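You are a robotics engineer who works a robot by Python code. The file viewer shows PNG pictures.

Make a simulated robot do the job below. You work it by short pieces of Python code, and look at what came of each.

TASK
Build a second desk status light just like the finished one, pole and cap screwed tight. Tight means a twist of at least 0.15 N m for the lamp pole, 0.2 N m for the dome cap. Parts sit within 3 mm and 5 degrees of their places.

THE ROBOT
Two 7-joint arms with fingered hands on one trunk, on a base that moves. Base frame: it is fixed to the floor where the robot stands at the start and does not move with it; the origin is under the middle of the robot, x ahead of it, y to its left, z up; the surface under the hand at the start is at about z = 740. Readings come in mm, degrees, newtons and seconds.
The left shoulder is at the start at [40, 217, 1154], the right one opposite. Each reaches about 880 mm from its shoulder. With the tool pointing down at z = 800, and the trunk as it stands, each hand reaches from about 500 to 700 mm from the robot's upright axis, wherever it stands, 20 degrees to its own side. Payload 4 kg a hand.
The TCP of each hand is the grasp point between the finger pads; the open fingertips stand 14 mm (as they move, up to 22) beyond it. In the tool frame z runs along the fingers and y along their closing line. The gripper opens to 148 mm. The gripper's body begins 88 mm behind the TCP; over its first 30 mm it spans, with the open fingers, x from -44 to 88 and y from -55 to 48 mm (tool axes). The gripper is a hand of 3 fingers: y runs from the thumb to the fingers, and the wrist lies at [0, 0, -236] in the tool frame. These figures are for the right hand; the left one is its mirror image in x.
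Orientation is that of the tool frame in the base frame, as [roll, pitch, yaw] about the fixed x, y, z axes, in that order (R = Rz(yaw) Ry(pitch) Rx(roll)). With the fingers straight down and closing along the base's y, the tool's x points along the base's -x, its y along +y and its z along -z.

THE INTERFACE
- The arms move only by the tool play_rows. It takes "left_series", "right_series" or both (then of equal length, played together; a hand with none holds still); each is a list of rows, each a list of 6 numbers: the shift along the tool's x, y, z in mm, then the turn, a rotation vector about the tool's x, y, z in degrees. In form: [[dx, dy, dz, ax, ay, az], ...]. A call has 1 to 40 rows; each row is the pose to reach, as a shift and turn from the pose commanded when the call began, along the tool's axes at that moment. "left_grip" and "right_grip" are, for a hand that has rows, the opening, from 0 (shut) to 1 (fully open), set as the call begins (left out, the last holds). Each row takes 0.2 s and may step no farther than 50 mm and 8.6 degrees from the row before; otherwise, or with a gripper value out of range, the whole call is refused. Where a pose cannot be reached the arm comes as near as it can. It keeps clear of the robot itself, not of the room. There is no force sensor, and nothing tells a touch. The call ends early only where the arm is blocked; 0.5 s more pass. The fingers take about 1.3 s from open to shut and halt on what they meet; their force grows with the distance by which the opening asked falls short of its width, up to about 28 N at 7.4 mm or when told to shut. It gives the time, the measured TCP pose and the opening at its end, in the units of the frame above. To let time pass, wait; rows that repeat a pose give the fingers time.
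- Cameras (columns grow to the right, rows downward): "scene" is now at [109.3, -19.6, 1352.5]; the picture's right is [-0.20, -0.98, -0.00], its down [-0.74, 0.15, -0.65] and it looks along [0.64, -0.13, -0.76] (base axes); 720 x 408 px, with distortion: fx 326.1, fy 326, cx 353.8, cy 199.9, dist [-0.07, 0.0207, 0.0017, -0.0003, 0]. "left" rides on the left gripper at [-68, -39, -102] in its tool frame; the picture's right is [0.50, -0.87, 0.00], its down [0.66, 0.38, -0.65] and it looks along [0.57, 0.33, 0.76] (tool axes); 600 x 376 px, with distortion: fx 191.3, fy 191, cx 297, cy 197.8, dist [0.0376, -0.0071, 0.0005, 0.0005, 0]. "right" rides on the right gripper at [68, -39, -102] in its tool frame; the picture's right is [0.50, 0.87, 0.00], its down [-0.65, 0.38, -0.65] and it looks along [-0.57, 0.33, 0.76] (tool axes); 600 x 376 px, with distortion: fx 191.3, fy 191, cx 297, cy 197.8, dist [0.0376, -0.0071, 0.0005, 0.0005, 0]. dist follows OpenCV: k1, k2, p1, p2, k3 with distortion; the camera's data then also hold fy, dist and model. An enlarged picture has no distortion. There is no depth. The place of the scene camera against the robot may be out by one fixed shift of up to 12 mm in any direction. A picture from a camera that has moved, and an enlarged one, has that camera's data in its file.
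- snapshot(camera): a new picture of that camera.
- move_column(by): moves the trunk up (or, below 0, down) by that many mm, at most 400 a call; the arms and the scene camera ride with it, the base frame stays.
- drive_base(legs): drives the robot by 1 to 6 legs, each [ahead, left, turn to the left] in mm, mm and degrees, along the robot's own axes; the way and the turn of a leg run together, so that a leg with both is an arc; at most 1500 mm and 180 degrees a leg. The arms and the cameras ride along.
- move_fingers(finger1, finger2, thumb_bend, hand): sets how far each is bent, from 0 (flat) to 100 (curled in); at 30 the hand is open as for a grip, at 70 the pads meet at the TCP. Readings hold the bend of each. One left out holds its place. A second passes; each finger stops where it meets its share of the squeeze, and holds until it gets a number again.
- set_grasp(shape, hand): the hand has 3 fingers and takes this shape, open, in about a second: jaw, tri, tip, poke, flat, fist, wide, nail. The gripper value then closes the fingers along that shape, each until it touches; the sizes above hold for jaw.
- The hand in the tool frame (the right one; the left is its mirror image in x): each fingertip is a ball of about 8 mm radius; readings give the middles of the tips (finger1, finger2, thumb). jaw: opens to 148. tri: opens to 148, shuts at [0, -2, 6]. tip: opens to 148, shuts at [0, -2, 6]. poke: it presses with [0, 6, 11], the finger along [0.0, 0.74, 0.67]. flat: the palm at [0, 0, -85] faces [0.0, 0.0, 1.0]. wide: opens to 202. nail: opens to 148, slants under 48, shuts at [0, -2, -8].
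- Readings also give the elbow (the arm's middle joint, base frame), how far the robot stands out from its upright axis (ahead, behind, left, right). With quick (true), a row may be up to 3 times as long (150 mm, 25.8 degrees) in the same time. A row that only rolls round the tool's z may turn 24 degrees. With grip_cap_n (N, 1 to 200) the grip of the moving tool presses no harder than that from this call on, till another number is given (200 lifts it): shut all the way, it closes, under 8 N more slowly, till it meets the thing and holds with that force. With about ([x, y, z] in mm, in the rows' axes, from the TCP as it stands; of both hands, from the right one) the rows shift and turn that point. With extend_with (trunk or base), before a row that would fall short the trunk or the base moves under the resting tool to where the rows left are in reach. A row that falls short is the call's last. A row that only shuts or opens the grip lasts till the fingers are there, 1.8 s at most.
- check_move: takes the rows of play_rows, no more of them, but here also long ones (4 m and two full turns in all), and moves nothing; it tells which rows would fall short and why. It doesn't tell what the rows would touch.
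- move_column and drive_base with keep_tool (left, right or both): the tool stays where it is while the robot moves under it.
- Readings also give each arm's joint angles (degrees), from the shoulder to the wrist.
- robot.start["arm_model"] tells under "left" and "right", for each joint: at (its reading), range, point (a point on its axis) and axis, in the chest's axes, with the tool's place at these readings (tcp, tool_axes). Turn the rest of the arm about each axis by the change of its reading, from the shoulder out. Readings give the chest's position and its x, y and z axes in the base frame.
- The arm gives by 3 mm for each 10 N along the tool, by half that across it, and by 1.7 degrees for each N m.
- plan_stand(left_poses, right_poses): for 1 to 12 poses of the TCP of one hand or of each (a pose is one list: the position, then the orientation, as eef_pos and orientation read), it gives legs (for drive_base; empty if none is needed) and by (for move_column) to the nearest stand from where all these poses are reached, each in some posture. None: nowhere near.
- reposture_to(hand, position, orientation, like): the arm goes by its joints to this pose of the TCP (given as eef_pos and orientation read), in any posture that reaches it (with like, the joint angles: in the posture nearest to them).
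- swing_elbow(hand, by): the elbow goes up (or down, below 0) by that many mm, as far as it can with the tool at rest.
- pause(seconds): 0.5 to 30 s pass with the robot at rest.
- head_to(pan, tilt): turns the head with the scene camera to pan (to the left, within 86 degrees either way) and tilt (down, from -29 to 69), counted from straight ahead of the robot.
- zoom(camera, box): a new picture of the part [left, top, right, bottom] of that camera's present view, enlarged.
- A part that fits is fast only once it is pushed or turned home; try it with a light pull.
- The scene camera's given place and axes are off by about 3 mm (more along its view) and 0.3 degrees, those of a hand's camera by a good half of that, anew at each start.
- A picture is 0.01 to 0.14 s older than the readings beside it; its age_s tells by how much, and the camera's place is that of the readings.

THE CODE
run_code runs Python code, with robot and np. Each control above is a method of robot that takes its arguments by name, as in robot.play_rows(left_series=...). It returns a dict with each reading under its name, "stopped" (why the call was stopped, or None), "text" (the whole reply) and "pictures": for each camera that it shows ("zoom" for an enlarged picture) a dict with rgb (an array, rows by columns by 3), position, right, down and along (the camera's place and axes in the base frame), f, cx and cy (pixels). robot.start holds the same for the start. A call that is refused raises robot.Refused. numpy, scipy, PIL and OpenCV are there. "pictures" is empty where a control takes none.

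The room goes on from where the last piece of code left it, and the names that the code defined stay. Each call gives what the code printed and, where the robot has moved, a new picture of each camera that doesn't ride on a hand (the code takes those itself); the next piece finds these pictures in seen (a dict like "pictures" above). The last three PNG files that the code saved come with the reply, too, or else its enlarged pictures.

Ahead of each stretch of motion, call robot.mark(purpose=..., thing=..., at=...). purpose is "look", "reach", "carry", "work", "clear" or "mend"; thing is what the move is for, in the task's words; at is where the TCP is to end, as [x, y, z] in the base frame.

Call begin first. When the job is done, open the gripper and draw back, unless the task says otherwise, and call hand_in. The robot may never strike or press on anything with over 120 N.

Request:
begin()

```text
The code runs in /workdir/runs/start0.
time: 0.0
left_eef_pos: [448.8, -56.8, 1070.6]
left_orientation: [179.9, -0.1, -180.0]
left_grip_width: 147.8
left_shape: jaw
left_bend: [30.0, 30.0, 30.0]
left_fingertips: [[-70.5, 41.5, 6.1], [70.6, 40.7, 6.0], [0.4, -82.0, 5.7]]
left_joint angles: [111.9, 4.7, -91.4, 87.1, -104.7, 111.5, -43.9]
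left_elbow: [380.4, 218.5, 1290.2]
right_eef_pos: [321.3, -413.3, 1080.9]
right_orientation: [180.0, -0.1, 179.9]
right_grip_width: 147.7
right_shape: jaw
right_bend: [30.0, 30.0, 30.0]
right_fingertips: [[70.6, 41.5, 6.0], [-71.4, 41.1, 5.4], [0.6, -82.1, 6.4]]
right_joint angles: [-8.9, 107.5, 29.2, 121.3, -105.7, 119.7, 88.1]
right_elbow: [86.1, -561.7, 1273.5]
trunk travel left (down, up): [-325.0, 181.0]
robot x, y, heading: [-2.1, 0.7, -0.2]
stands out: [544.0, 276.0, 281.0, 640.0]
chest position: [4.0, -1.9, 1153.9]
chest axes: [[1.0, 0.0, -0.0037], [0.0, 1.0, 0.0021], [0.0037, -0.0021, 1.0]]
head pan, tilt: [-11.3, 48.9]
at 0 s; pictures: scene
```

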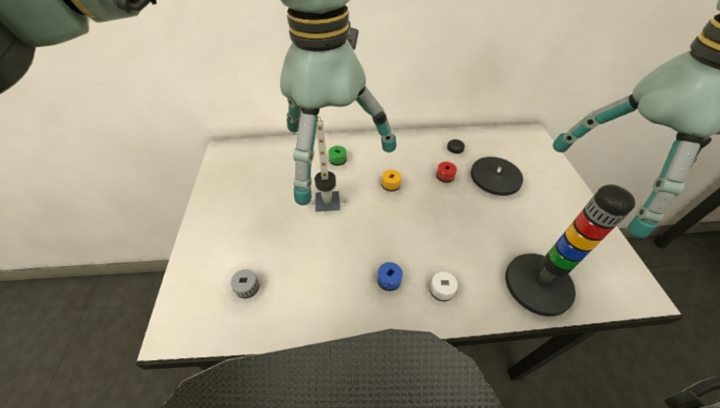

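```python
import numpy as np, cv2, json
from PIL import Image
S=robot.start
print(S.keys())
p=S['pictures']['scene']
print({k:v for k,v in p.items() if k!='rgb'})
print(S['arm_model'])
def save(p,n): Image.fromarray(p['rgb']).save(n)
Z={}
for n,b in dict(fin=[490,170,660,330],pole=[280,105,400,225],base=[420,125,540,205]).items():
    r=robot.zoom(camera='scene',box=b); Z[n]=r['pictures']['zoom']; save(Z[n],n+'.png')
    print({k:v for k,v in Z[n].items() if k!='rgb'},Z[n]['rgb'].shape)
```

```text
dict_keys(['stopped', 'text', 'time', 'left_eef_pos', 'left_orientation', 'left_grip_width', 'left_shape', 'left_bend', 'left_fingertips', 'left_joint angles', 'left_elbow', 'right_eef_pos', 'right_orientation', 'right_grip_width', 'right_shape', 'right_bend', 'right_fingertips', 'right_joint angles', 'right_elbow', 'trunk travel left (down, up)', 'robot x, y, heading', 'stands out', 'chest position', 'chest axes', 'head pan, tilt', 'pictures', 'arm_model'])
{'position': array([ 109.3,  -19.6, 1352.5]), 'right': array([-0.1951, -0.9808, -0.0014]), 'down': array([-0.7413,  0.1484, -0.6545]), 'along': array([ 0.6421, -0.1267, -0.756 ]), 'f': 326.1, 'cx': 353.8, 'cy': 199.9, 'fy': 326.0, 'dist': array([-0.07  ,  0.0207,  0.0017, -0.0003,  0.    ]), 'model': 'radial', 'age_s': 0.042}
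{'left': {'at': [111.86, 4.72, -91.39, 87.13, -104.74, 111.54, -43.89], 'range': [[-66.0, 170.0], [-23.0, 147.0], [-147.0, 147.0], [2.0, 144.0], [-164.0, 164.0], [-164.0, 164.0], [-172.0, 172.0]], 'point': [[35.8, 148.9, 0.6], [35.8, 219.0, 0.5], [137.0, 228.1, 41.5], [375.7, 219.4, 137.5], [415.0, 135.3, 151.3], [439.8, -51.9, 156.8], [440.1, -52.1, 101.8]], 'axis': [[0.0, -1.0, 0.0021], [-0.3757, 0.002, 0.9267], [-0.9236, -0.083, -0.3742], [0.3737, 0.0222, -0.9273], [-0.1315, 0.9909, -0.0292], [0.6209, 0.6019, 0.5022], [-0.0065, 0.0033, 1.0]], 'slides': [False, False, False, False, False, False, False], 'tcp': [441.3, -52.7, -78.9], 'tool_axes': [[-1.0, 0.0, -0.0065], [0.0, 1.0, -0.0033], [0.0065, -0.0033, -1.0]]}, 'right': {'at': [-8.88, 107.51, 29.17, 121.35, -105.68, 119.68, 88.08], 'range': [[-66.0, 170.0], [-23.0, 147.0], [-147.0, 147.0], [2.0, 144.0], [-164.0, 164.0], [-164.0, 164.0], [-172.0, 172.0]], 'point': [[35.8, -144.0, 1.3], [35.8, -214.1, 1.4], [40.7, -318.5, 34.2], [80.4, -557.8, 120.6], [164.9, -524.7, 144.5], [311.0, -407.2, 167.9], [311.3, -407.4, 112.9]], 'axis': [[0.0, -1.0, 0.0021], [-0.9886, 0.0003, 0.1508], [0.0453, -0.953, 0.2995], [-0.3563, 0.2646, 0.8961], [0.7734, 0.6216, 0.1239], [0.0331, 0.8636, -0.503], [0.0064, -0.0035, -1.0]], 'slides': [False, False, False, False, False, False, False], 'tcp': [312.5, -408.1, -67.8], 'tool_axes': [[-1.0, 0.0011, -0.0064], [0.0011, 1.0, -0.0035], [0.0064, -0.0035, -1.0]]}}
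{'position': array([ 109.3,  -19.6, 1352.5]), 'right': array([-0.1951, -0.9808, -0.0014]), 'down': array([-0.7413,  0.1484, -0.6545]), 'along': array([ 0.6421, -0.1267, -0.756 ]), 'f': 795.1, 'cx': -202.5, 'cy': 78.0, 'age_s': 0.042} (411, 720, 3)
{'position': array([ 109.3,  -19.6, 1352.5]), 'right': array([-0.1951, -0.9808, -0.0014]), 'down': array([-0.7413,  0.1484, -0.6545]), 'along': array([ 0.6421, -0.1267, -0.756 ]), 'f': 1107.0, 'cx': 407.4, 'cy': 325.9, 'age_s': 0.042} (411, 720, 3)
{'position': array([ 109.3,  -19.6, 1352.5]), 'right': array([-0.1951, -0.9808, -0.0014]), 'down': array([-0.7413,  0.1484, -0.6545]), 'along': array([ 0.6421, -0.1267, -0.756 ]), 'f': 1632.1, 'cx': -284.6, 'cy': 385.8, 'age_s': 0.042} (411, 720, 3)
at 0 s; pictures: fin.png, pole.png, base.png
```

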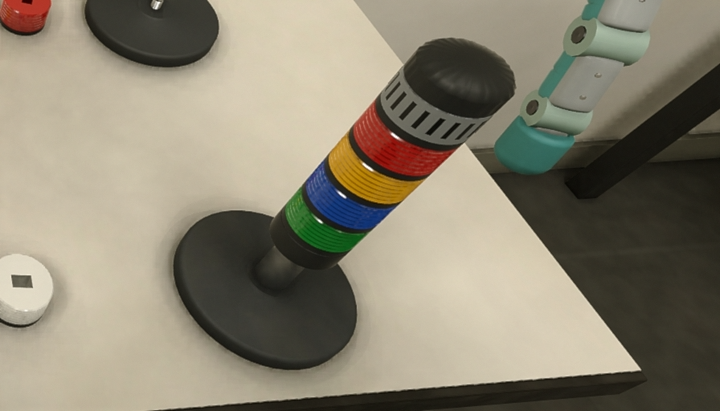

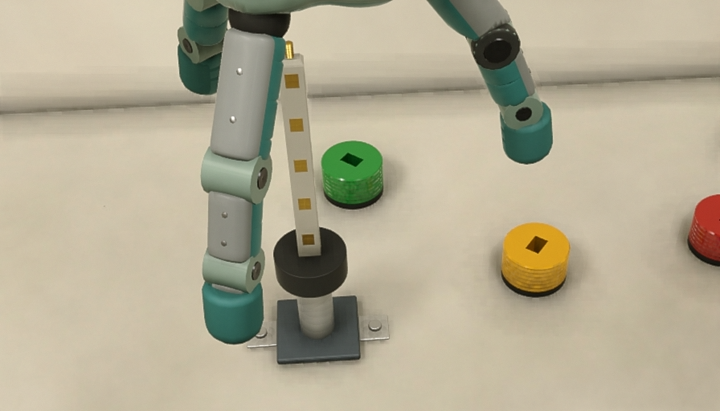

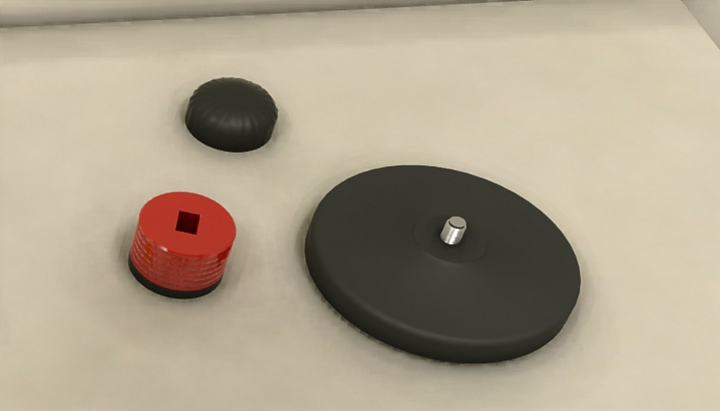

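```python
def zoom(n,b,cam='scene'):
    r=robot.zoom(camera=cam,box=b); Z[n]=r['pictures']['zoom']; save(Z[n],n+'.png'); return Z[n]
zoom('pole2',[270,160,390,228]);zoom('front',[360,250,480,318]);zoom('grey',[190,250,310,318])
```

```text
at 0 s; pictures: pole2.png, front.png, grey.png
```

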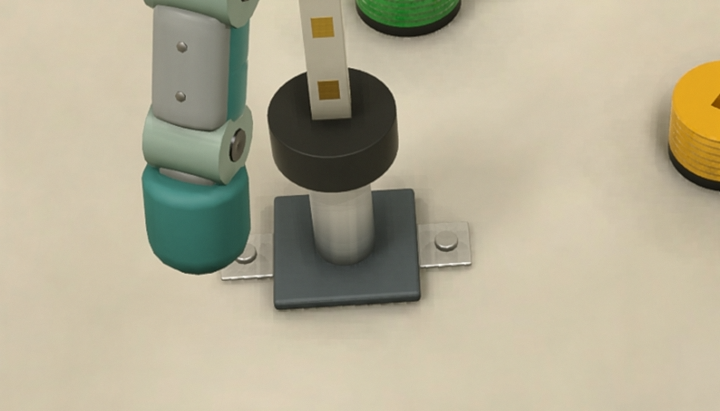

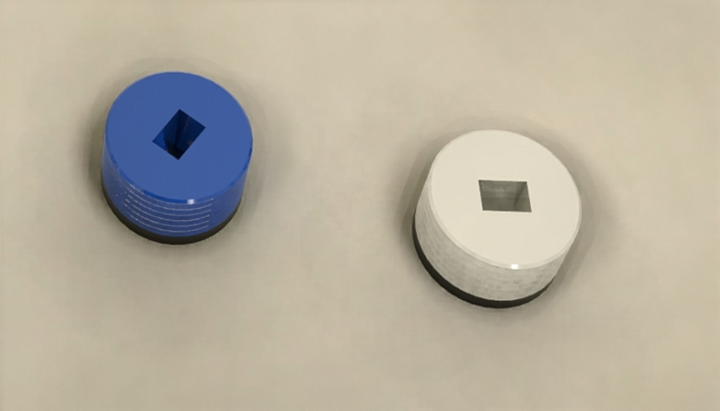

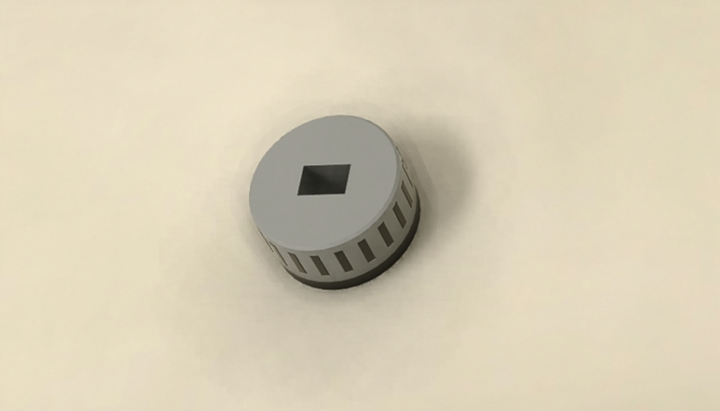

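```python
def snap(cam,n):
    r=robot.snapshot(camera=cam); Z[n]=r['pictures'][cam]; save(Z[n],n+'.png'); return Z[n]
snap('left','L0');snap('right','R0'); zoom('pole3',[270,110,390,178])
for n in ['L0','R0']: print({k:v for k,v in Z[n].items() if k!='rgb'})
```

```text
{'position': array([ 517.2,  -96.3, 1171.5]), 'right': array([-5.004e-01, -8.658e-01, -3.000e-04]), 'down': array([-0.6548,  0.3782,  0.6543]), 'along': array([-0.5664,  0.3276, -0.7562]), 'f': 191.3, 'cx': 297.0, 'cy': 197.8, 'fy': 191.0, 'dist': array([ 0.0376, -0.0071,  0.0005,  0.0005,  0.    ]), 'model': 'radial', 'age_s': 0.051}
{'position': array([ 251.5, -452.7, 1184.4]), 'right': array([-4.987e-01,  8.668e-01,  6.000e-04]), 'down': array([0.6571, 0.3777, 0.6523]), 'along': array([ 0.5652,  0.3257, -0.7579]), 'f': 191.3, 'cx': 297.0, 'cy': 197.8, 'fy': 191.0, 'dist': array([ 0.0376, -0.0071,  0.0005,  0.0005,  0.    ]), 'model': 'radial', 'age_s': 0.049}
at 0 s; pictures: L0.png, R0.png, pole3.png
```

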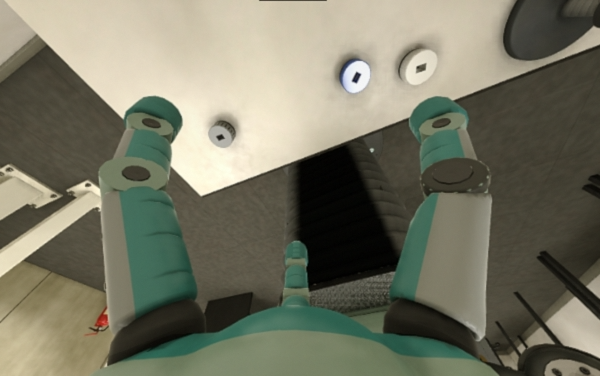

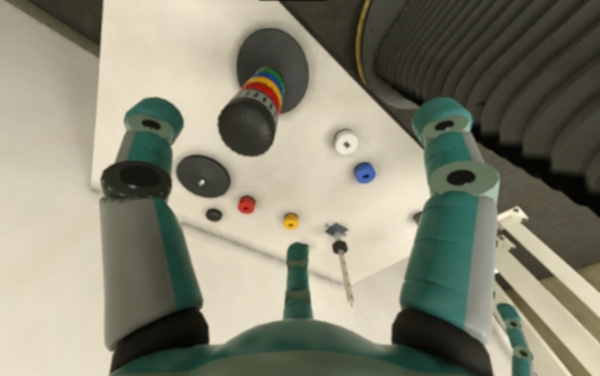

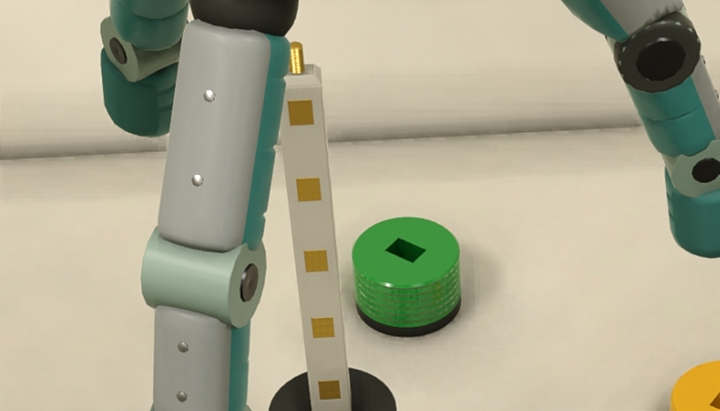

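```python
from scipy.spatial.transform import Rotation as Rot
from scipy.optimize import least_squares
def ray(p,u,v):
    x=(u-p['cx'])/p['f']; y=(v-p['cy'])/p.get('fy',p['f'])
    if 'dist' in p:
        K=np.array([[p['f'],0,p['cx']],[0,p['fy'],p['cy']],[0,0,1]])
        x,y=cv2.undistortPoints(np.array([[[u,v]]],float),K,np.array(p['dist'])).ravel()
    d=x*p['right']+y*p['down']+p['along']; return d/np.linalg.norm(d)
def onz(p,u,v,z):
    d=ray(p,u,v); return p['position']+d*(z-p['position'][2])/d[2]
def proj(p,X):
    X=np.atleast_2d(X)-p['position']; x=X@p['right']/(X@p['along']); y=X@p['down']/(X@p['along'])
    if 'dist' in p:
        k1,k2,p1,p2,k3=p['dist']; r2=x*x+y*y; k=1+k1*r2+k2*r2**2+k3*r2**3
        x,y=x*k+2*p1*x*y+p2*(r2+2*x*x), y*k+p1*(r2+2*y*y)+2*p2*x*y
    return np.c_[x*p['f']+p['cx'],y*p.get('fy',p['f'])+p['cy']]
def tri(obs):
    A=np.zeros((3,3));b=np.zeros(3)
    for p,u,v in obs:
        d=ray(p,u,v);M=np.eye(3)-np.outer(d,d);A+=M;b+=M@p['position']
    X=np.linalg.solve(A,b)
    return X,[round(float(np.linalg.norm(np.cross(X-p['position'],ray(p,u,v)))),2) for p,u,v in obs]
np.set_printoptions(precision=2,suppress=True,linewidth=160)
zoom('Rb',[165,145,275,225],'right');zoom('Rp',[275,205,395,315],'right');zoom('Rf',[305,120,405,190],'right')
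```

```text
at 0 s; pictures: Rb.png, Rp.png, Rf.png
```

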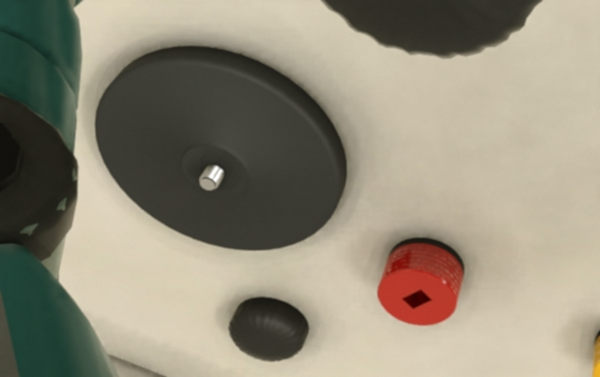

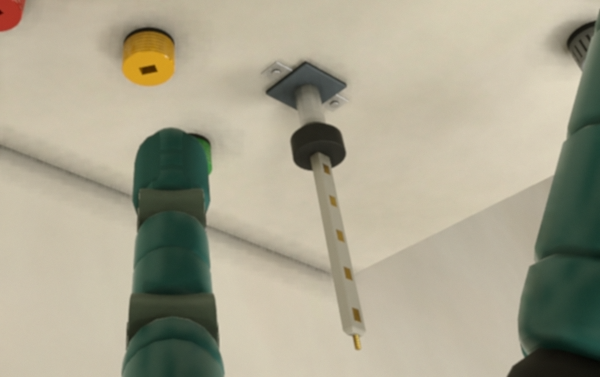

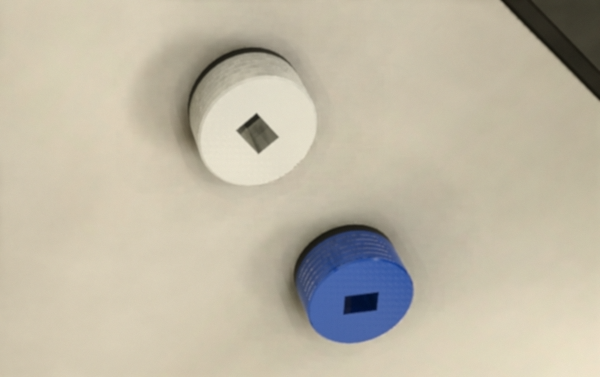

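```python
print('stud top',tri([(Z['base'],457,222),(Z['Rb'],208,183)]))
print('red hole',tri([(Z['base'],188,222),(Z['Rb'],416,299)]))
print('blue hole',tri([(Z['front'],179,134),(Z['Rf'],361,303)]))
print('white hole',tri([(Z['front'],505,196),(Z['Rf'],257.5,133.5)]))
print('yellow hole',tri([(Z['pole'],537,244.5),(Z['Rp'],149,69.5)]))
print('pole tip',tri([(Z['pole3'],296,44),(Z['Rp'],358,348)]))
print('pole core top',tri([(Z['pole3'],298,74),(Z['Rp'],356,333)]))
print('screw R',tri([(Z['pole2'],446,238),(Z['Rp'],279,70)]))
print('screw L',tri([(Z['pole2'],246,250),(Z['Rp'],335,102)]))
zoom('Lf',[325,35,445,110],'left');zoom('Lg',[185,105,265,160],'left');zoom('Rfin',[190,20,330,165],'right')
```

```text
stud top (array([ 649.02, -522.67,  762.68]), [2.79, 2.79])
red hole (array([ 679.15, -385.79,  760.79]), [3.22, 3.22])
blue hole (array([ 407.9 , -152.43,  763.7 ]), [2.0, 2.0])
white hole (array([ 364.59, -252.83,  762.7 ]), [1.59, 1.59])
yellow hole (array([ 674.36, -230.66,  763.01]), [2.98, 2.98])
pole tip (array([648.6 , -57.84, 984.88]), [3.38, 3.38])
pole core top (array([647.72, -57.48, 974.17]), [3.6, 3.6])
screw R (array([640.94, -99.9 , 735.12]), [0.45, 0.45])
screw L (array([653.05, -16.72, 733.8 ]), [1.26, 1.26])
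at 0 s; pictures: Lf.png, Lg.png, Rfin.png
```

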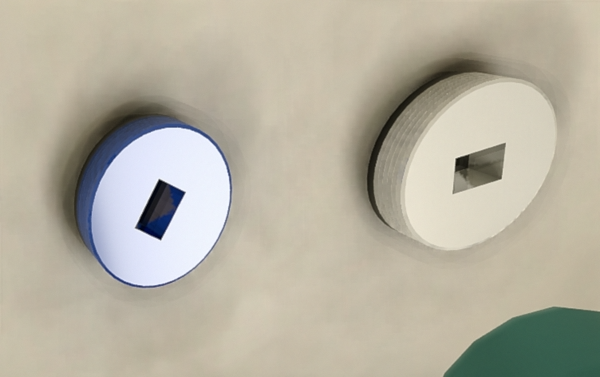

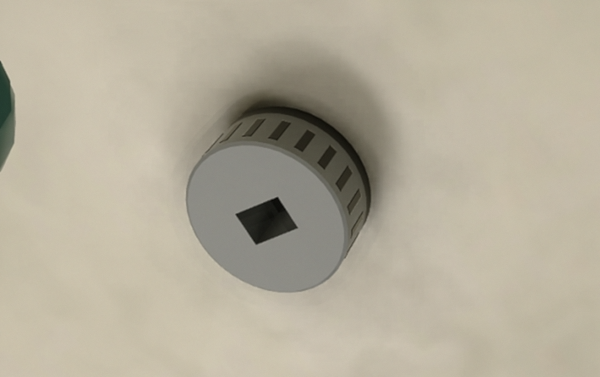

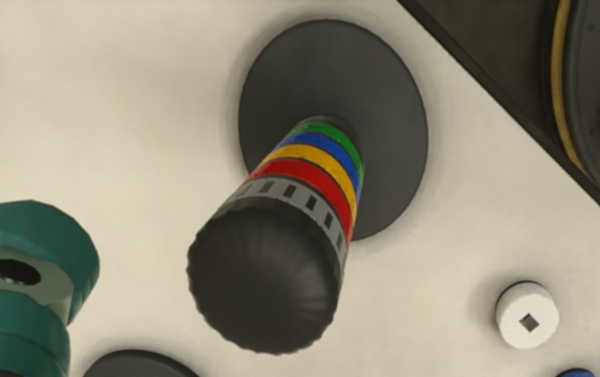

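```python
P0=S['pictures']['scene']
print('blue L-R',tri([(Z['Lf'],160.5,209.5),(Z['Rf'],361,303)]))
print('white L-R',tri([(Z['Lf'],479,168),(Z['Rf'],257.5,133.5)]))
print('blue L-S',tri([(Z['Lf'],160.5,209.5),(Z['front'],179,134)]))
print('grey L-S',tri([(Z['Lg'],266.5,220.5),(Z['grey'],324,179)]))
for n,(u,v) in dict(FL=(137,361),FR=(681,315),BL=(210,139),BR=(541,123)).items(): print(n,onz(P0,u,v,735))
def rect(p,pts,z):
    X=np.array([onz(p,u,v,z) for u,v in pts]); c=X.mean(0)
    e=[X[(i+1)%4]-X[i] for i in range(4)]
    print(c,[ (round(np.linalg.norm(a),1),round(np.degrees(np.arctan2(a[1],a[0]))%180,1)) for a in e])
rect(Z['front'],[(180,109),(205,127),(178,159),(153,141)],763)
rect(Z['Lf'],[(160,179),(186,191),(161,240),(135,228)],763)
rect(Z['front'],[(478,180),(527,181),(532,212),(482,210)],763)
rect(Z['grey'],[(303,166),(351,164),(346,193),(297,195)],758)
rect(Z['Lg'],[(235,214),(278,197),(298,228),(256,244)],758)
rect(Z['base'],[(179,210),(200,213),(196,234),(175,231)],763)
rect(Z['pole3'],[(399,238),(426,248),(412,263),(385,253)],763)
rect(Z['pole'],[(533,236),(548,239),(541,253),(526,250)],763)
print('cap',onz(Z['base'],232,112,748), tri([(Z['base'],232,115),(Z['Rb'],269,329)]))
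print('fin base',onz(Z['fin'],265,288,742),'fin top',tri([(Z['fin'],460,78),(Z['Rfin'],263,280)]))
```

```text
blue L-R (array([ 408.24, -155.56,  768.98]), [0.28, 0.28])
white L-R (array([ 364.85, -255.24,  768.49]), [0.28, 0.28])
blue L-S (array([ 406.74, -154.9 ,  761.55]), [1.9, 1.9])
grey L-S (array([448.1 , 139.74, 760.77]), [0.21, 0.21])
FL [334.09 335.54 735.  ]
FR [ 207.86 -706.66  735.  ]
BL [961.35 258.81 735.  ]
BR [ 839.75 -785.08  735.  ]
[ 406.08 -152.67  763.  ] [(np.float64(10.6), np.float64(38.1)), (np.float64(15.7), np.float64(128.6)), (np.float64(10.4), np.float64(38.7)), (np.float64(15.8), np.float64(129.1))]
[ 406.77 -156.52  763.  ] [(np.float64(10.6), np.float64(40.1)), (np.float64(16.4), np.float64(129.1)), (np.float64(10.9), np.float64(39.5)), (np.float64(16.3), np.float64(128.0))]
[ 362.89 -252.72  763.  ] [(np.float64(16.3), np.float64(77.4)), (np.float64(11.2), np.float64(166.2)), (np.float64(16.4), np.float64(76.2)), (np.float64(10.8), np.float64(165.7))]
[449.38 140.19 758.  ] [(np.float64(16.3), np.float64(81.3)), (np.float64(10.8), np.float64(172.1)), (np.float64(16.5), np.float64(81.3)), (np.float64(10.8), np.float64(171.2))]
[447.55 141.6  758.  ] [(np.float64(16.5), np.float64(80.2)), (np.float64(11.2), np.float64(170.5)), (np.float64(16.2), np.float64(79.9)), (np.float64(11.1), np.float64(171.8))]
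[ 672.68 -382.6   763.  ] [(np.float64(10.9), np.float64(66.4)), (np.float64(16.7), np.float64(150.7)), (np.float64(10.7), np.float64(66.6)), (np.float64(16.7), np.float64(151.2))]
[ 793.27 -108.76  763.  ] [(np.float64(14.6), np.float64(49.6)), (np.float64(12.2), np.float64(138.3)), (np.float64(14.5), np.float64(49.9)), (np.float64(12.2), np.float64(138.8))]
[ 670.31 -229.8   763.  ] [(np.float64(11.6), np.float64(62.5)), (np.float64(16.2), np.float64(145.2)), (np.float64(11.4), np.float64(62.7)), (np.float64(16.2), np.float64(145.7))]
cap [ 768.08 -451.53  748.  ] (array([ 784.29, -461.64,  735.59]), [3.57, 3.57])
fin base [ 327.05 -455.76  742.  ] fin top (array([ 334.92, -459.93,  999.91]), [1.99, 1.99])
at 0 s; pictures: none, as the robot has not moved
```

```python
from scipy.ndimage import map_coordinates, gaussian_filter
from PIL import ImageDraw
def edgepts(img,P,N,w=3,sig=0.7):
    # P points, N normals -> subpixel edge of greatest colour gradient
    im=np.stack([gaussian_filter(img[...,c].astype(float),sig) for c in range(3)],-1)
    t=np.arange(-w,w+.01,.1); out=[];st=[]
    for p,n in zip(P,N):
        q=p+t[:,None]*n
        v=np.stack([map_coordinates(im[...,c],[q[:,1],q[:,0]],order=3,mode='nearest',prefilter=False) for c in range(3)],-1)
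        g=np.linalg.norm(np.gradient(v,axis=0),axis=1); i=np.argmax(g); out.append(q[i]); st.append(g[i]*10)
    return np.array(out),np.array(st)
def quad(p,pts,w=3):
    pts=np.array(pts,float)
    for it in range(2):
        L=[]
        for i in range(4):
            a,b=pts[i],pts[(i+1)%4]; d=(b-a)/np.linalg.norm(b-a); n=np.array([-d[1],d[0]])
            P=a+np.linspace(.18,.82,14)[:,None]*(b-a); E,_=edgepts(p['rgb'],P,[n]*14,w if it==0 else 1.5)
            vx,vy,x0,y0=cv2.fitLine(E.astype(np.float32),cv2.DIST_HUBER,0,.01,.01).ravel(); L.append((np.array([x0,y0]),np.array([vx,vy])))
        new=[]
        for i in range(4):
            (p1,d1),(p2,d2)=L[i-1],L[i]; s=np.linalg.solve(np.c_[d1,-d2],p2-p1); new.append(p1+s[0]*d1)
        pts=np.array(new,float)
    return pts
def crop(p,c,r,s=6,marks=None,lines=None):
    x0,y0=int(c[0]-r),int(c[1]-r)
    im=Image.fromarray(p['rgb']).crop((x0,y0,x0+2*r,y0+2*r)).resize((2*r*s,2*r*s),Image.BICUBIC); d=ImageDraw.Draw(im)
    f=lambda q:((q[0]-x0+.5)*s,(q[1]-y0+.5)*s)
    if marks is not None:
        for q in marks:
            x,y=f(q); d.ellipse([x-1.5,y-1.5,x+1.5,y+1.5],fill=(255,0,255))
    if lines is not None:
        for l in lines: d.line([f(q) for q in l],fill=(255,0,255))
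    d.text((2,2),f'{x0},{y0} x{s}',fill=(255,255,0))
    return im
def sheet(ims,n,cols=3):
    w=max(i.width for i in ims);h=max(i.height for i in ims); rows=(len(ims)+cols-1)//cols
    o=Image.new('RGB',(w*min(cols,len(ims)),h*rows))
    for k,i in enumerate(ims): o.paste(i,(k%cols*w,k//cols*h))
    o.save(n+'.png')
zoom('yel',[335,145,455,213])
Q={}
Q['blue','front']=quad(Z['front'],[(180,109),(205,127),(178,159),(153,141)])
Q['blue','Lf']=quad(Z['Lf'],[(160,179),(186,191),(161,240),(135,228)])
Q['blue','Rf']=quad(Z['Rf'],[(345,296),(378,292),(377,310),(343,314)])
Q['white','front']=quad(Z['front'],[(478,180),(527,181),(532,212),(482,210)])
Q['white','Lf']=quad(Z['Lf'],[(455,158),(506,143),(502,179),(453,194)])
Q['white','Rf']=quad(Z['Rf'],[(236,130),(256,113),(279,136),(259,154)])
Q['grey','grey']=quad(Z['grey'],[(303,166),(351,164),(346,193),(297,195)])
Q['grey','Lg']=quad(Z['Lg'],[(235,214),(278,197),(298,228),(256,244)])
Q['red','base']=quad(Z['base'],[(179,210),(200,213),(196,234),(175,231)])
Q['red','Rb']=quad(Z['Rb'],[(401,299),(419,289),(431,299),(414,309)])
Q['green','pole3']=quad(Z['pole3'],[(399,238),(426,248),(412,263),(385,253)])
Q['yellow','Rp']=quad(Z['Rp'],[(139,67),(156,64),(158,71),(141,75)],2)
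ims=[crop(Z[k[1]],q.mean(0),40,4,marks=q) for k,q in Q.items()]
sheet(ims,'s1',4)
sheet([crop(Z['pole3'],(298,75),50,5),crop(Z['pole2'],(330,100),50,5),crop(Z['base'],(455,232),50,5)],'s2')
```

```text
at 0 s; pictures: yel.png, s1.png, s2.png
```

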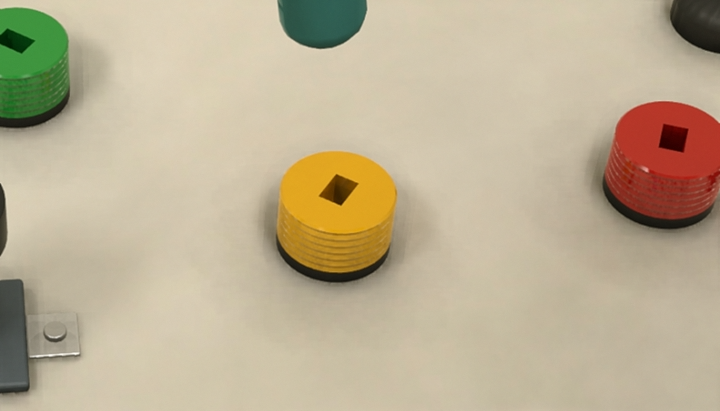

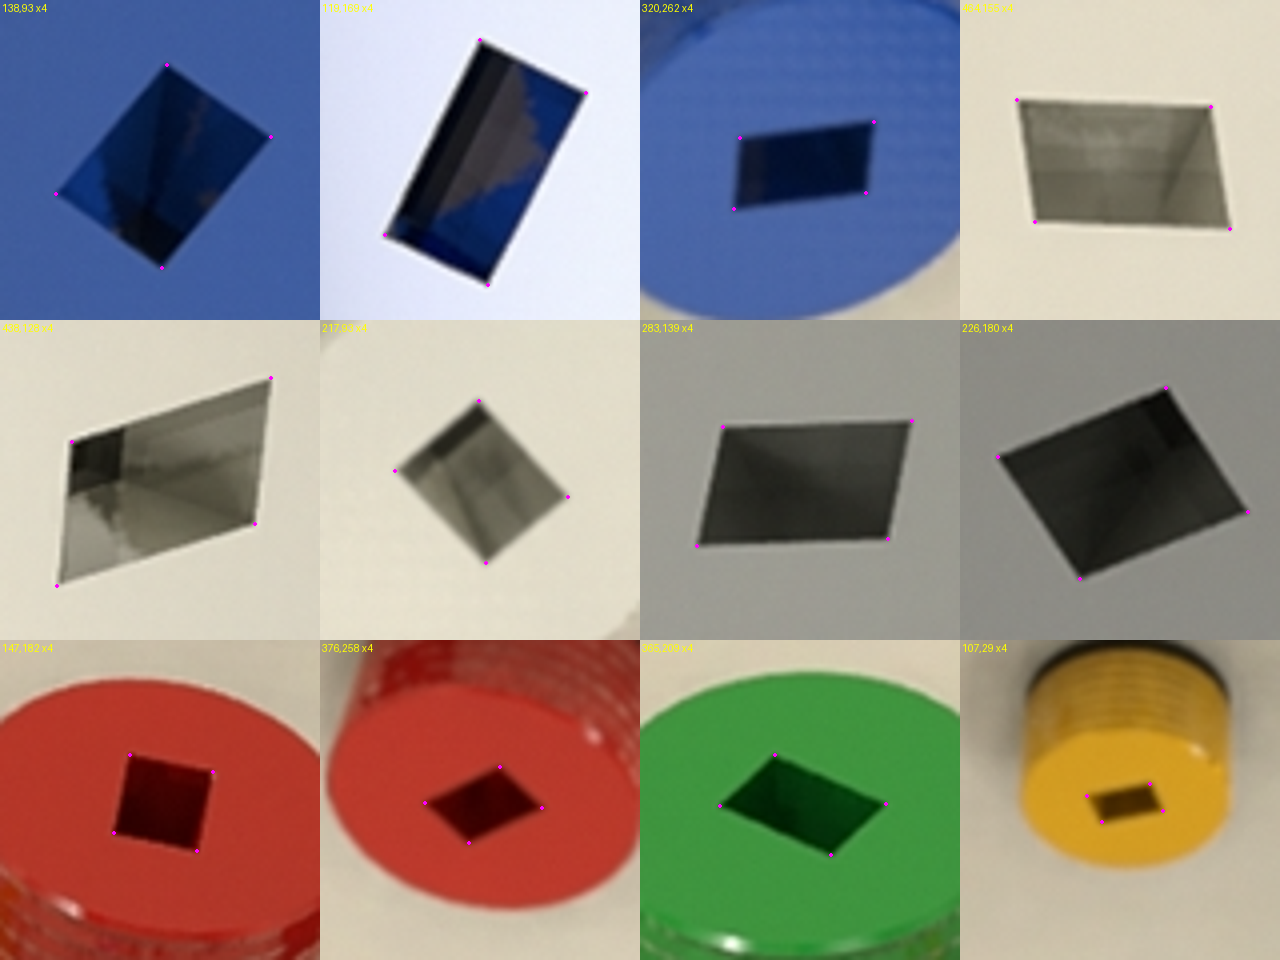

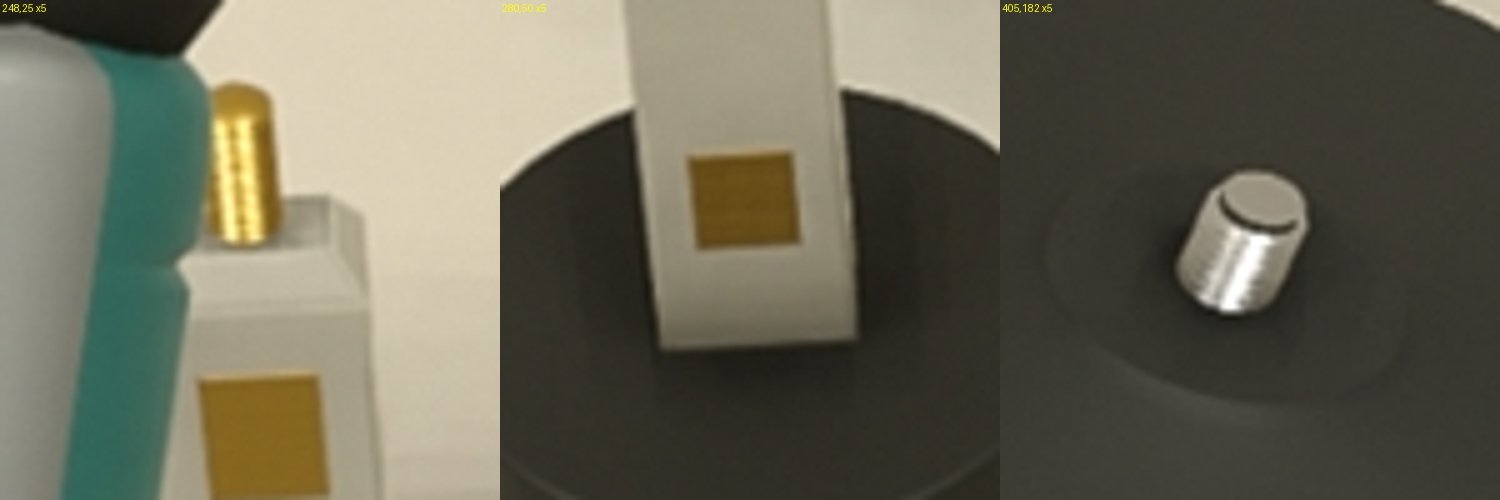

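```python
Q['yellow','yel']=quad(Z['yel'],[(337,174),(358,180),(341,206),(319,199)])
def camof(n): return 'L' if n[0]=='L' else 'R' if n[0]=='R' else 'S'
def corr(p,c):
    # c: shift(3, mm, in camera axes), rot(3, deg, in camera axes)
    A=np.c_[p['right'],p['down'],p['along']]; u,_,vt=np.linalg.svd(A); A=u@vt
    B=A@Rot.from_rotvec(np.radians(c[3:6])).as_matrix()
    q=dict(p); q['position']=p['position']+A@np.array(c[:3]); q['right'],q['down'],q['along']=B.T; return q
def holec(x,y,z,a,L,W):
    a=np.radians(a); d=np.array([np.cos(a),np.sin(a),0]); n=np.array([-d[1],d[0],0])
    return np.array([x,y,z])+np.array([s*L/2*d+t*W/2*n for s,t in[(1,1),(-1,1),(-1,-1),(1,-1)]])
names=['blue','white','grey','red','green','yellow']
init=dict(blue=(407,-155,129),white=(364,-254,77),grey=(448,140,81),red=(673,-383,151),green=(793,-109,49),yellow=(670,-230,145))
def unpack(v):
    C=dict(S=v[:6],L=v[6:12],R=v[12:18]); zt,zg,L,W=v[18:22]
    O={n:v[22+3*i:25+3*i] for i,n in enumerate(names)}; return C,zt,zg,L,W,O
def res(v):
    C,zt,zg,L,W,O=unpack(v); r=[C['S'][:3]/7,C['S'][3:]/.3,C['L'][:3]/1.5,C['L'][3:]/.17,C['R'][:3]/1.5,C['R'][3:]/.17]
    for (n,im),q in Q.items():
        o=O[n]; uv=proj(corr(Z[im],C[camof(im)]),holec(o[0],o[1],zg if n=='grey' else zt,o[2],L,W))
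        uv=uv-uv.mean(0); qq=q-q.mean(0)
        idx=np.argmin(((uv[:,None]-qq[None])**2).sum(-1),1); r.append((uv-qq[idx]).ravel()/.3)
        r.append((proj(corr(Z[im],C[camof(im)]),[o[0],o[1],zg if n=='grey' else zt])[0]-q.mean(0))/.4)
    X=v[40:43];Y=v[43:46]
    for im,uv,XX in [('base',(456.6,221.7),X),('Rb',(207,183),X),('pole3',(295.6,43.5),Y),('Rp',(358,347.5),Y)]:
        r.append((proj(corr(Z[im],C[camof(im)]),XX)[0]-uv)/.8)
    return np.concatenate(r)
v0=np.r_[np.zeros(18),765,760,16,11,np.array([init[n] for n in names]).ravel(),649,-523,763,648,-58,985]
sol=least_squares(res,v0); C,zt,zg,HL,HW,O=unpack(sol.x)
sd=np.sqrt(np.diag(np.linalg.inv(sol.jac.T@sol.jac)))
print(C,zt,zg,HL,HW,O,sol.x[40:],sol.cost,len(sol.fun));print(sd)
```

```text
{'S': array([ 3.56, -0.43, -1.94,  0.47, -0.05,  0.13]), 'L': array([-0.08, -0.14,  0.09, -0.01,  0.01,  0.  ]), 'R': array([ 0.09,  0.09, -0.03, -0.05, -0.03, -0.03])} 768.590291944082 768.8020889635268 15.86864235383296 10.869333626777626 {'blue': array([ 408.64, -155.46,  128.86]), 'white': array([ 365.23, -255.17,   76.38]), 'grey': array([449.55, 135.35,  80.69]), 'red': array([ 676.33, -386.56,  150.65]), 'green': array([ 799.33, -112.79,   44.69]), 'yellow': array([ 674.2 , -233.3 ,  136.27])} [ 645.99 -522.23  771.25  647.75  -60.92  988.96] 26.444336272251036 156
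[2.15 1.99 2.07 0.13 0.14 0.11 1.46 1.24 1.21 0.15 0.12 0.12 1.29 1.34 1.31 0.12 0.12 0.11 2.55 2.62 0.09 0.07 1.32 1.37 0.23 1.28 1.25 0.21 1.54 2.49 0.24
 2.33 1.55 0.41 2.95 1.74 0.52 2.25 1.4  0.41 2.58 2.07 2.79 2.16 1.75 1.77]
at 0 s; pictures: none, as the robot has not moved
```

```python
def cz(n): return corr(Z[n],C[camof(n)])
def circ(c,r,n=72,a0=0,a1=360):
    a=np.radians(np.linspace(a0,a1,n)); return np.array(c)+np.c_[r*np.cos(a),r*np.sin(a),0*a]
def over(n,curves,s=2,p=None):
    p=p or cz(n); im=Image.fromarray(p['rgb']); im=im.resize((im.width*s,im.height*s),Image.BICUBIC); d=ImageDraw.Draw(im)
    for c in curves:
        for q in (proj(p,c)+.5)*s: d.ellipse([q[0]-1,q[1]-1,q[0]+1,q[1]+1],fill=(255,0,255))
    return im
def fitc(p,pts,z):
    X=np.array([onz(p,u,v,z)[:2] for u,v in pts]); s=least_squares(lambda v:np.linalg.norm(X-v[:2],axis=1)-v[2],np.r_[X.mean(0),20]); return s.x,np.abs(s.fun).max()
print('blue',fitc(cz('Lf'),[(89,232),(112,165),(180,126),(231,180),(205,250),(140,287)],768.6))
print('base',fitc(cz('base'),[(306,243),(340,185),(415,165),(500,186),(560,232),(580,275)],748), fitc(cz('base'),[(312,280),(370,335),(480,362),(550,342)],741))
print('collar top',fitc(cz('pole2'),[(268,113),(290,80),(365,75),(397,110),(380,142),(335,157),(290,147)],815))
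print('core foot',onz(cz('pole2'),312,119.5,815),onz(cz('pole2'),351,117.5,815))
b=(646,-522.2);pl=(647.8,-60.9)
i1=over('base',[circ((*b,740),65),circ((*b,750),65),circ((*b,758),16),circ((*b,771),5,16),circ((*O['red'][:2],740),24),circ((*O['red'][:2],768.6),24),circ((768,-453,740),24),circ((768,-453,752),24)])
i2=over('pole2',[circ((*pl,815),24),circ((*pl,795),24),circ((*pl,750),12)])
sheet([i1,i2],'s1',1)
```

```text
blue (array([ 408.59, -155.24,   24.18]), np.float64(1.2428345768925553))
base (array([ 646.86, -523.03,   69.83]), np.float64(2.2293967099064105)) (array([ 644.24, -520.39,   69.47]), np.float64(0.32959421836969227))
collar top (array([653.25, -61.76,  24.91]), np.float64(0.9324036680229852))
core foot [650.72 -53.4  815.  ] [648.77 -68.5  815.  ]
at 0 s; pictures: s1.png
```

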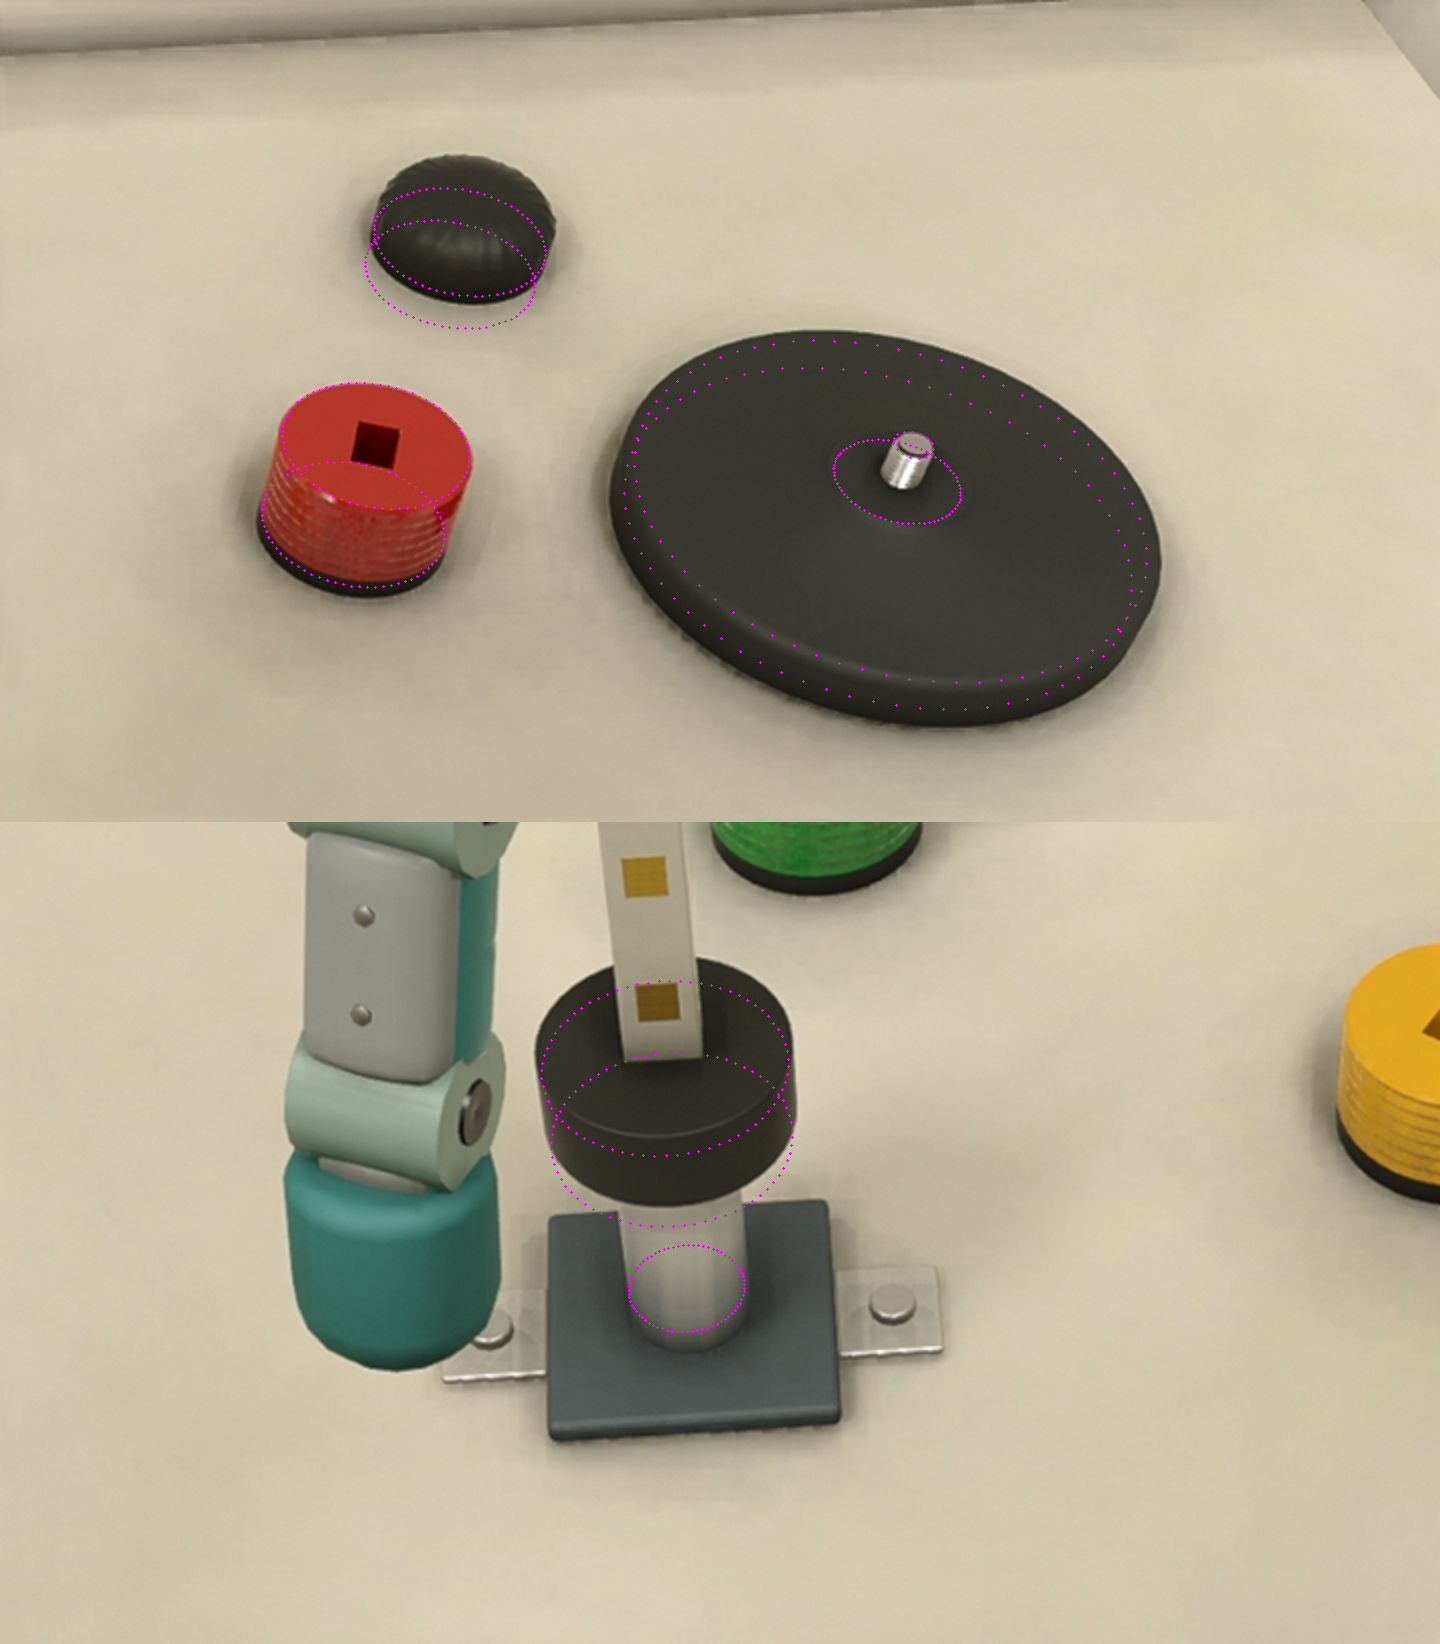

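```python
AM=S['arm_model']
def rotv(a,t):
    K=np.array([[0,-a[2],a[1]],[a[2],0,-a[0]],[-a[1],a[0],0]]); return np.eye(3)+np.sin(t)*K+(1-np.cos(t))*K@K
def fk(h,q,full=False):
    m=AM[h]; R=np.eye(3);t=np.zeros(3); pts=[];axs=[]
    for i in range(7):
        a=np.array(m['axis'][i]);a=a/np.linalg.norm(a);p=np.array(m['point'][i])
        pts.append(R@p+t);axs.append(R@a)
        Ri=rotv(a,np.radians(q[i]-m['at'][i])); t=R@(p-Ri@p)+t; R=R@Ri
    P=R@np.array(m['tcp'])+t; T=R@np.array(m['tool_axes']).T
    return (P,T,np.array(pts),np.array(axs)) if full else (P,T)
def ik(h,P,T,q0,it=80):
    lo,hi=np.array(AM[h]['range']).T; q=np.array(q0,float)
    for k in range(it):
        p,R,pts,ax=fk(h,q,True); e=np.r_[(P-p)/300,Rot.from_matrix(T@R.T).as_rotvec()]
        if np.linalg.norm(e)<1e-3: break
        J=np.r_[np.cross(ax,p-pts).T/300,ax.T]; w=np.ones(7)
        for _ in range(2):
            Jw=J*w; dq=w*(Jw.T@np.linalg.solve(Jw@Jw.T+1e-3*np.eye(6),e)); bad=((q>=hi-2.01)&(dq>0))|((q<=lo+2.01)&(dq<0)); 
            if not bad.any():break
            w[bad]=0
        dq=np.degrees(dq); dq*=min(1,15/np.abs(dq).max()); q=np.clip(q+dq,lo+2,hi-2)
    return q,np.linalg.norm(e[:3])*300,np.degrees(np.linalg.norm(e[3:]))
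def Rz(a): return Rot.from_euler('z',a,degrees=True).as_matrix()
def down(yaw): return Rot.from_euler('xyz',[180,0,yaw],degrees=True).as_matrix()
for h in ['left','right']:
    P,T,pts,ax=fk(h,AM[h]['at'],True); print(pts,np.linalg.norm(pts[3]-pts[1]),np.linalg.norm(pts[5]-pts[3]))
    q=np.array(AM[h]['at']); 
    print([ (e,round(np.linalg.norm(np.subtract(*fk(h,np.r_[q[:3],e,q[4:]],True)[2][[5,1]])))) for e in [2,10,20,30,45,60,90,120,144]])
for nm,L,R_ in [('base R',None,[[646,-522,940,180,0,180]]),('base+pole R',None,[[646,-522,940,180,0,180],[648,-61,930,180,0,180]]),
   ('all R',None,[[646,-522,940,180,0,180],[648,-61,930,180,0,180],[799,-113,760,180,0,180],[778,-458,755,180,0,180],[409,-155,760,180,0,180]])]:
    kw={'right_poses':R_}
    print(nm,robot.plan_stand(**kw)['text'])
```

```text
[[ 35.8 148.9   0.6]
 [ 35.8 219.    0.5]
 [137.  228.1  41.5]
 [375.7 219.4 137.5]
 [415.  135.3 151.3]
 [439.8 -51.9 156.8]
 [440.1 -52.1 101.8]] 366.4712403449962 279.43691595778824
[(2, 644), (10, 646), (20, 644), (30, 637), (45, 618), (60, 589), (90, 501), (120, 381), (144, 269)]
[[  35.8 -144.     1.3]
 [  35.8 -214.1    1.4]
 [  40.7 -318.5   34.2]
 [  80.4 -557.8  120.6]
 [ 164.9 -524.7  144.5]
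 [ 311.  -407.2  167.9]
 [ 311.3 -407.4  112.9]] 366.5071486342387 279.45305509154844
[(2, 644), (10, 646), (20, 644), (30, 637), (45, 618), (60, 589), (90, 501), (120, 381), (144, 269)]
base R legs: [[0.0, -150.0, 0.0], [0.0, 0.0, 30.0]]
by: 0.0
base+pole R legs: [[0.0, -225.0, 0.0], [0.0, 0.0, 60.0]]
by: 0.0
all R legs: None
by: None
at 0 s; pictures: scene
```

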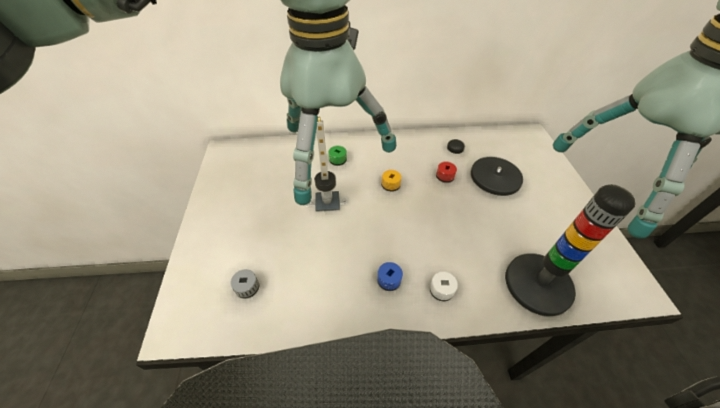

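```python
zoom('Lc',[240,110,480,330],'left');zoom('Rc',[330,0,600,200],'right');zoom('leg',[420,280,720,408])
for uv in [(287,175),(295,250),(378,150),(408,262)]:
    d=ray(Z['L0'],*uv); p=Z['L0']['position']; print(uv,'axis distance',np.cross(np.r_[p[:2]-[-2,1],0],np.r_[d[:2],0]/np.linalg.norm(d[:2]))[2], d)
```

```text
(287, 175) axis distance 220.97296026414008 [-0.46  0.32 -0.83]
(295, 250) axis distance 181.69541928523307 [-0.71  0.42 -0.56]
(378, 150) axis distance -202.45703155327408 [-0.55 -0.12 -0.83]
(408, 262) axis distance -117.45379782711298 [-0.89 -0.03 -0.45]
at 0 s; pictures: Lc.png, Rc.png, leg.png
```

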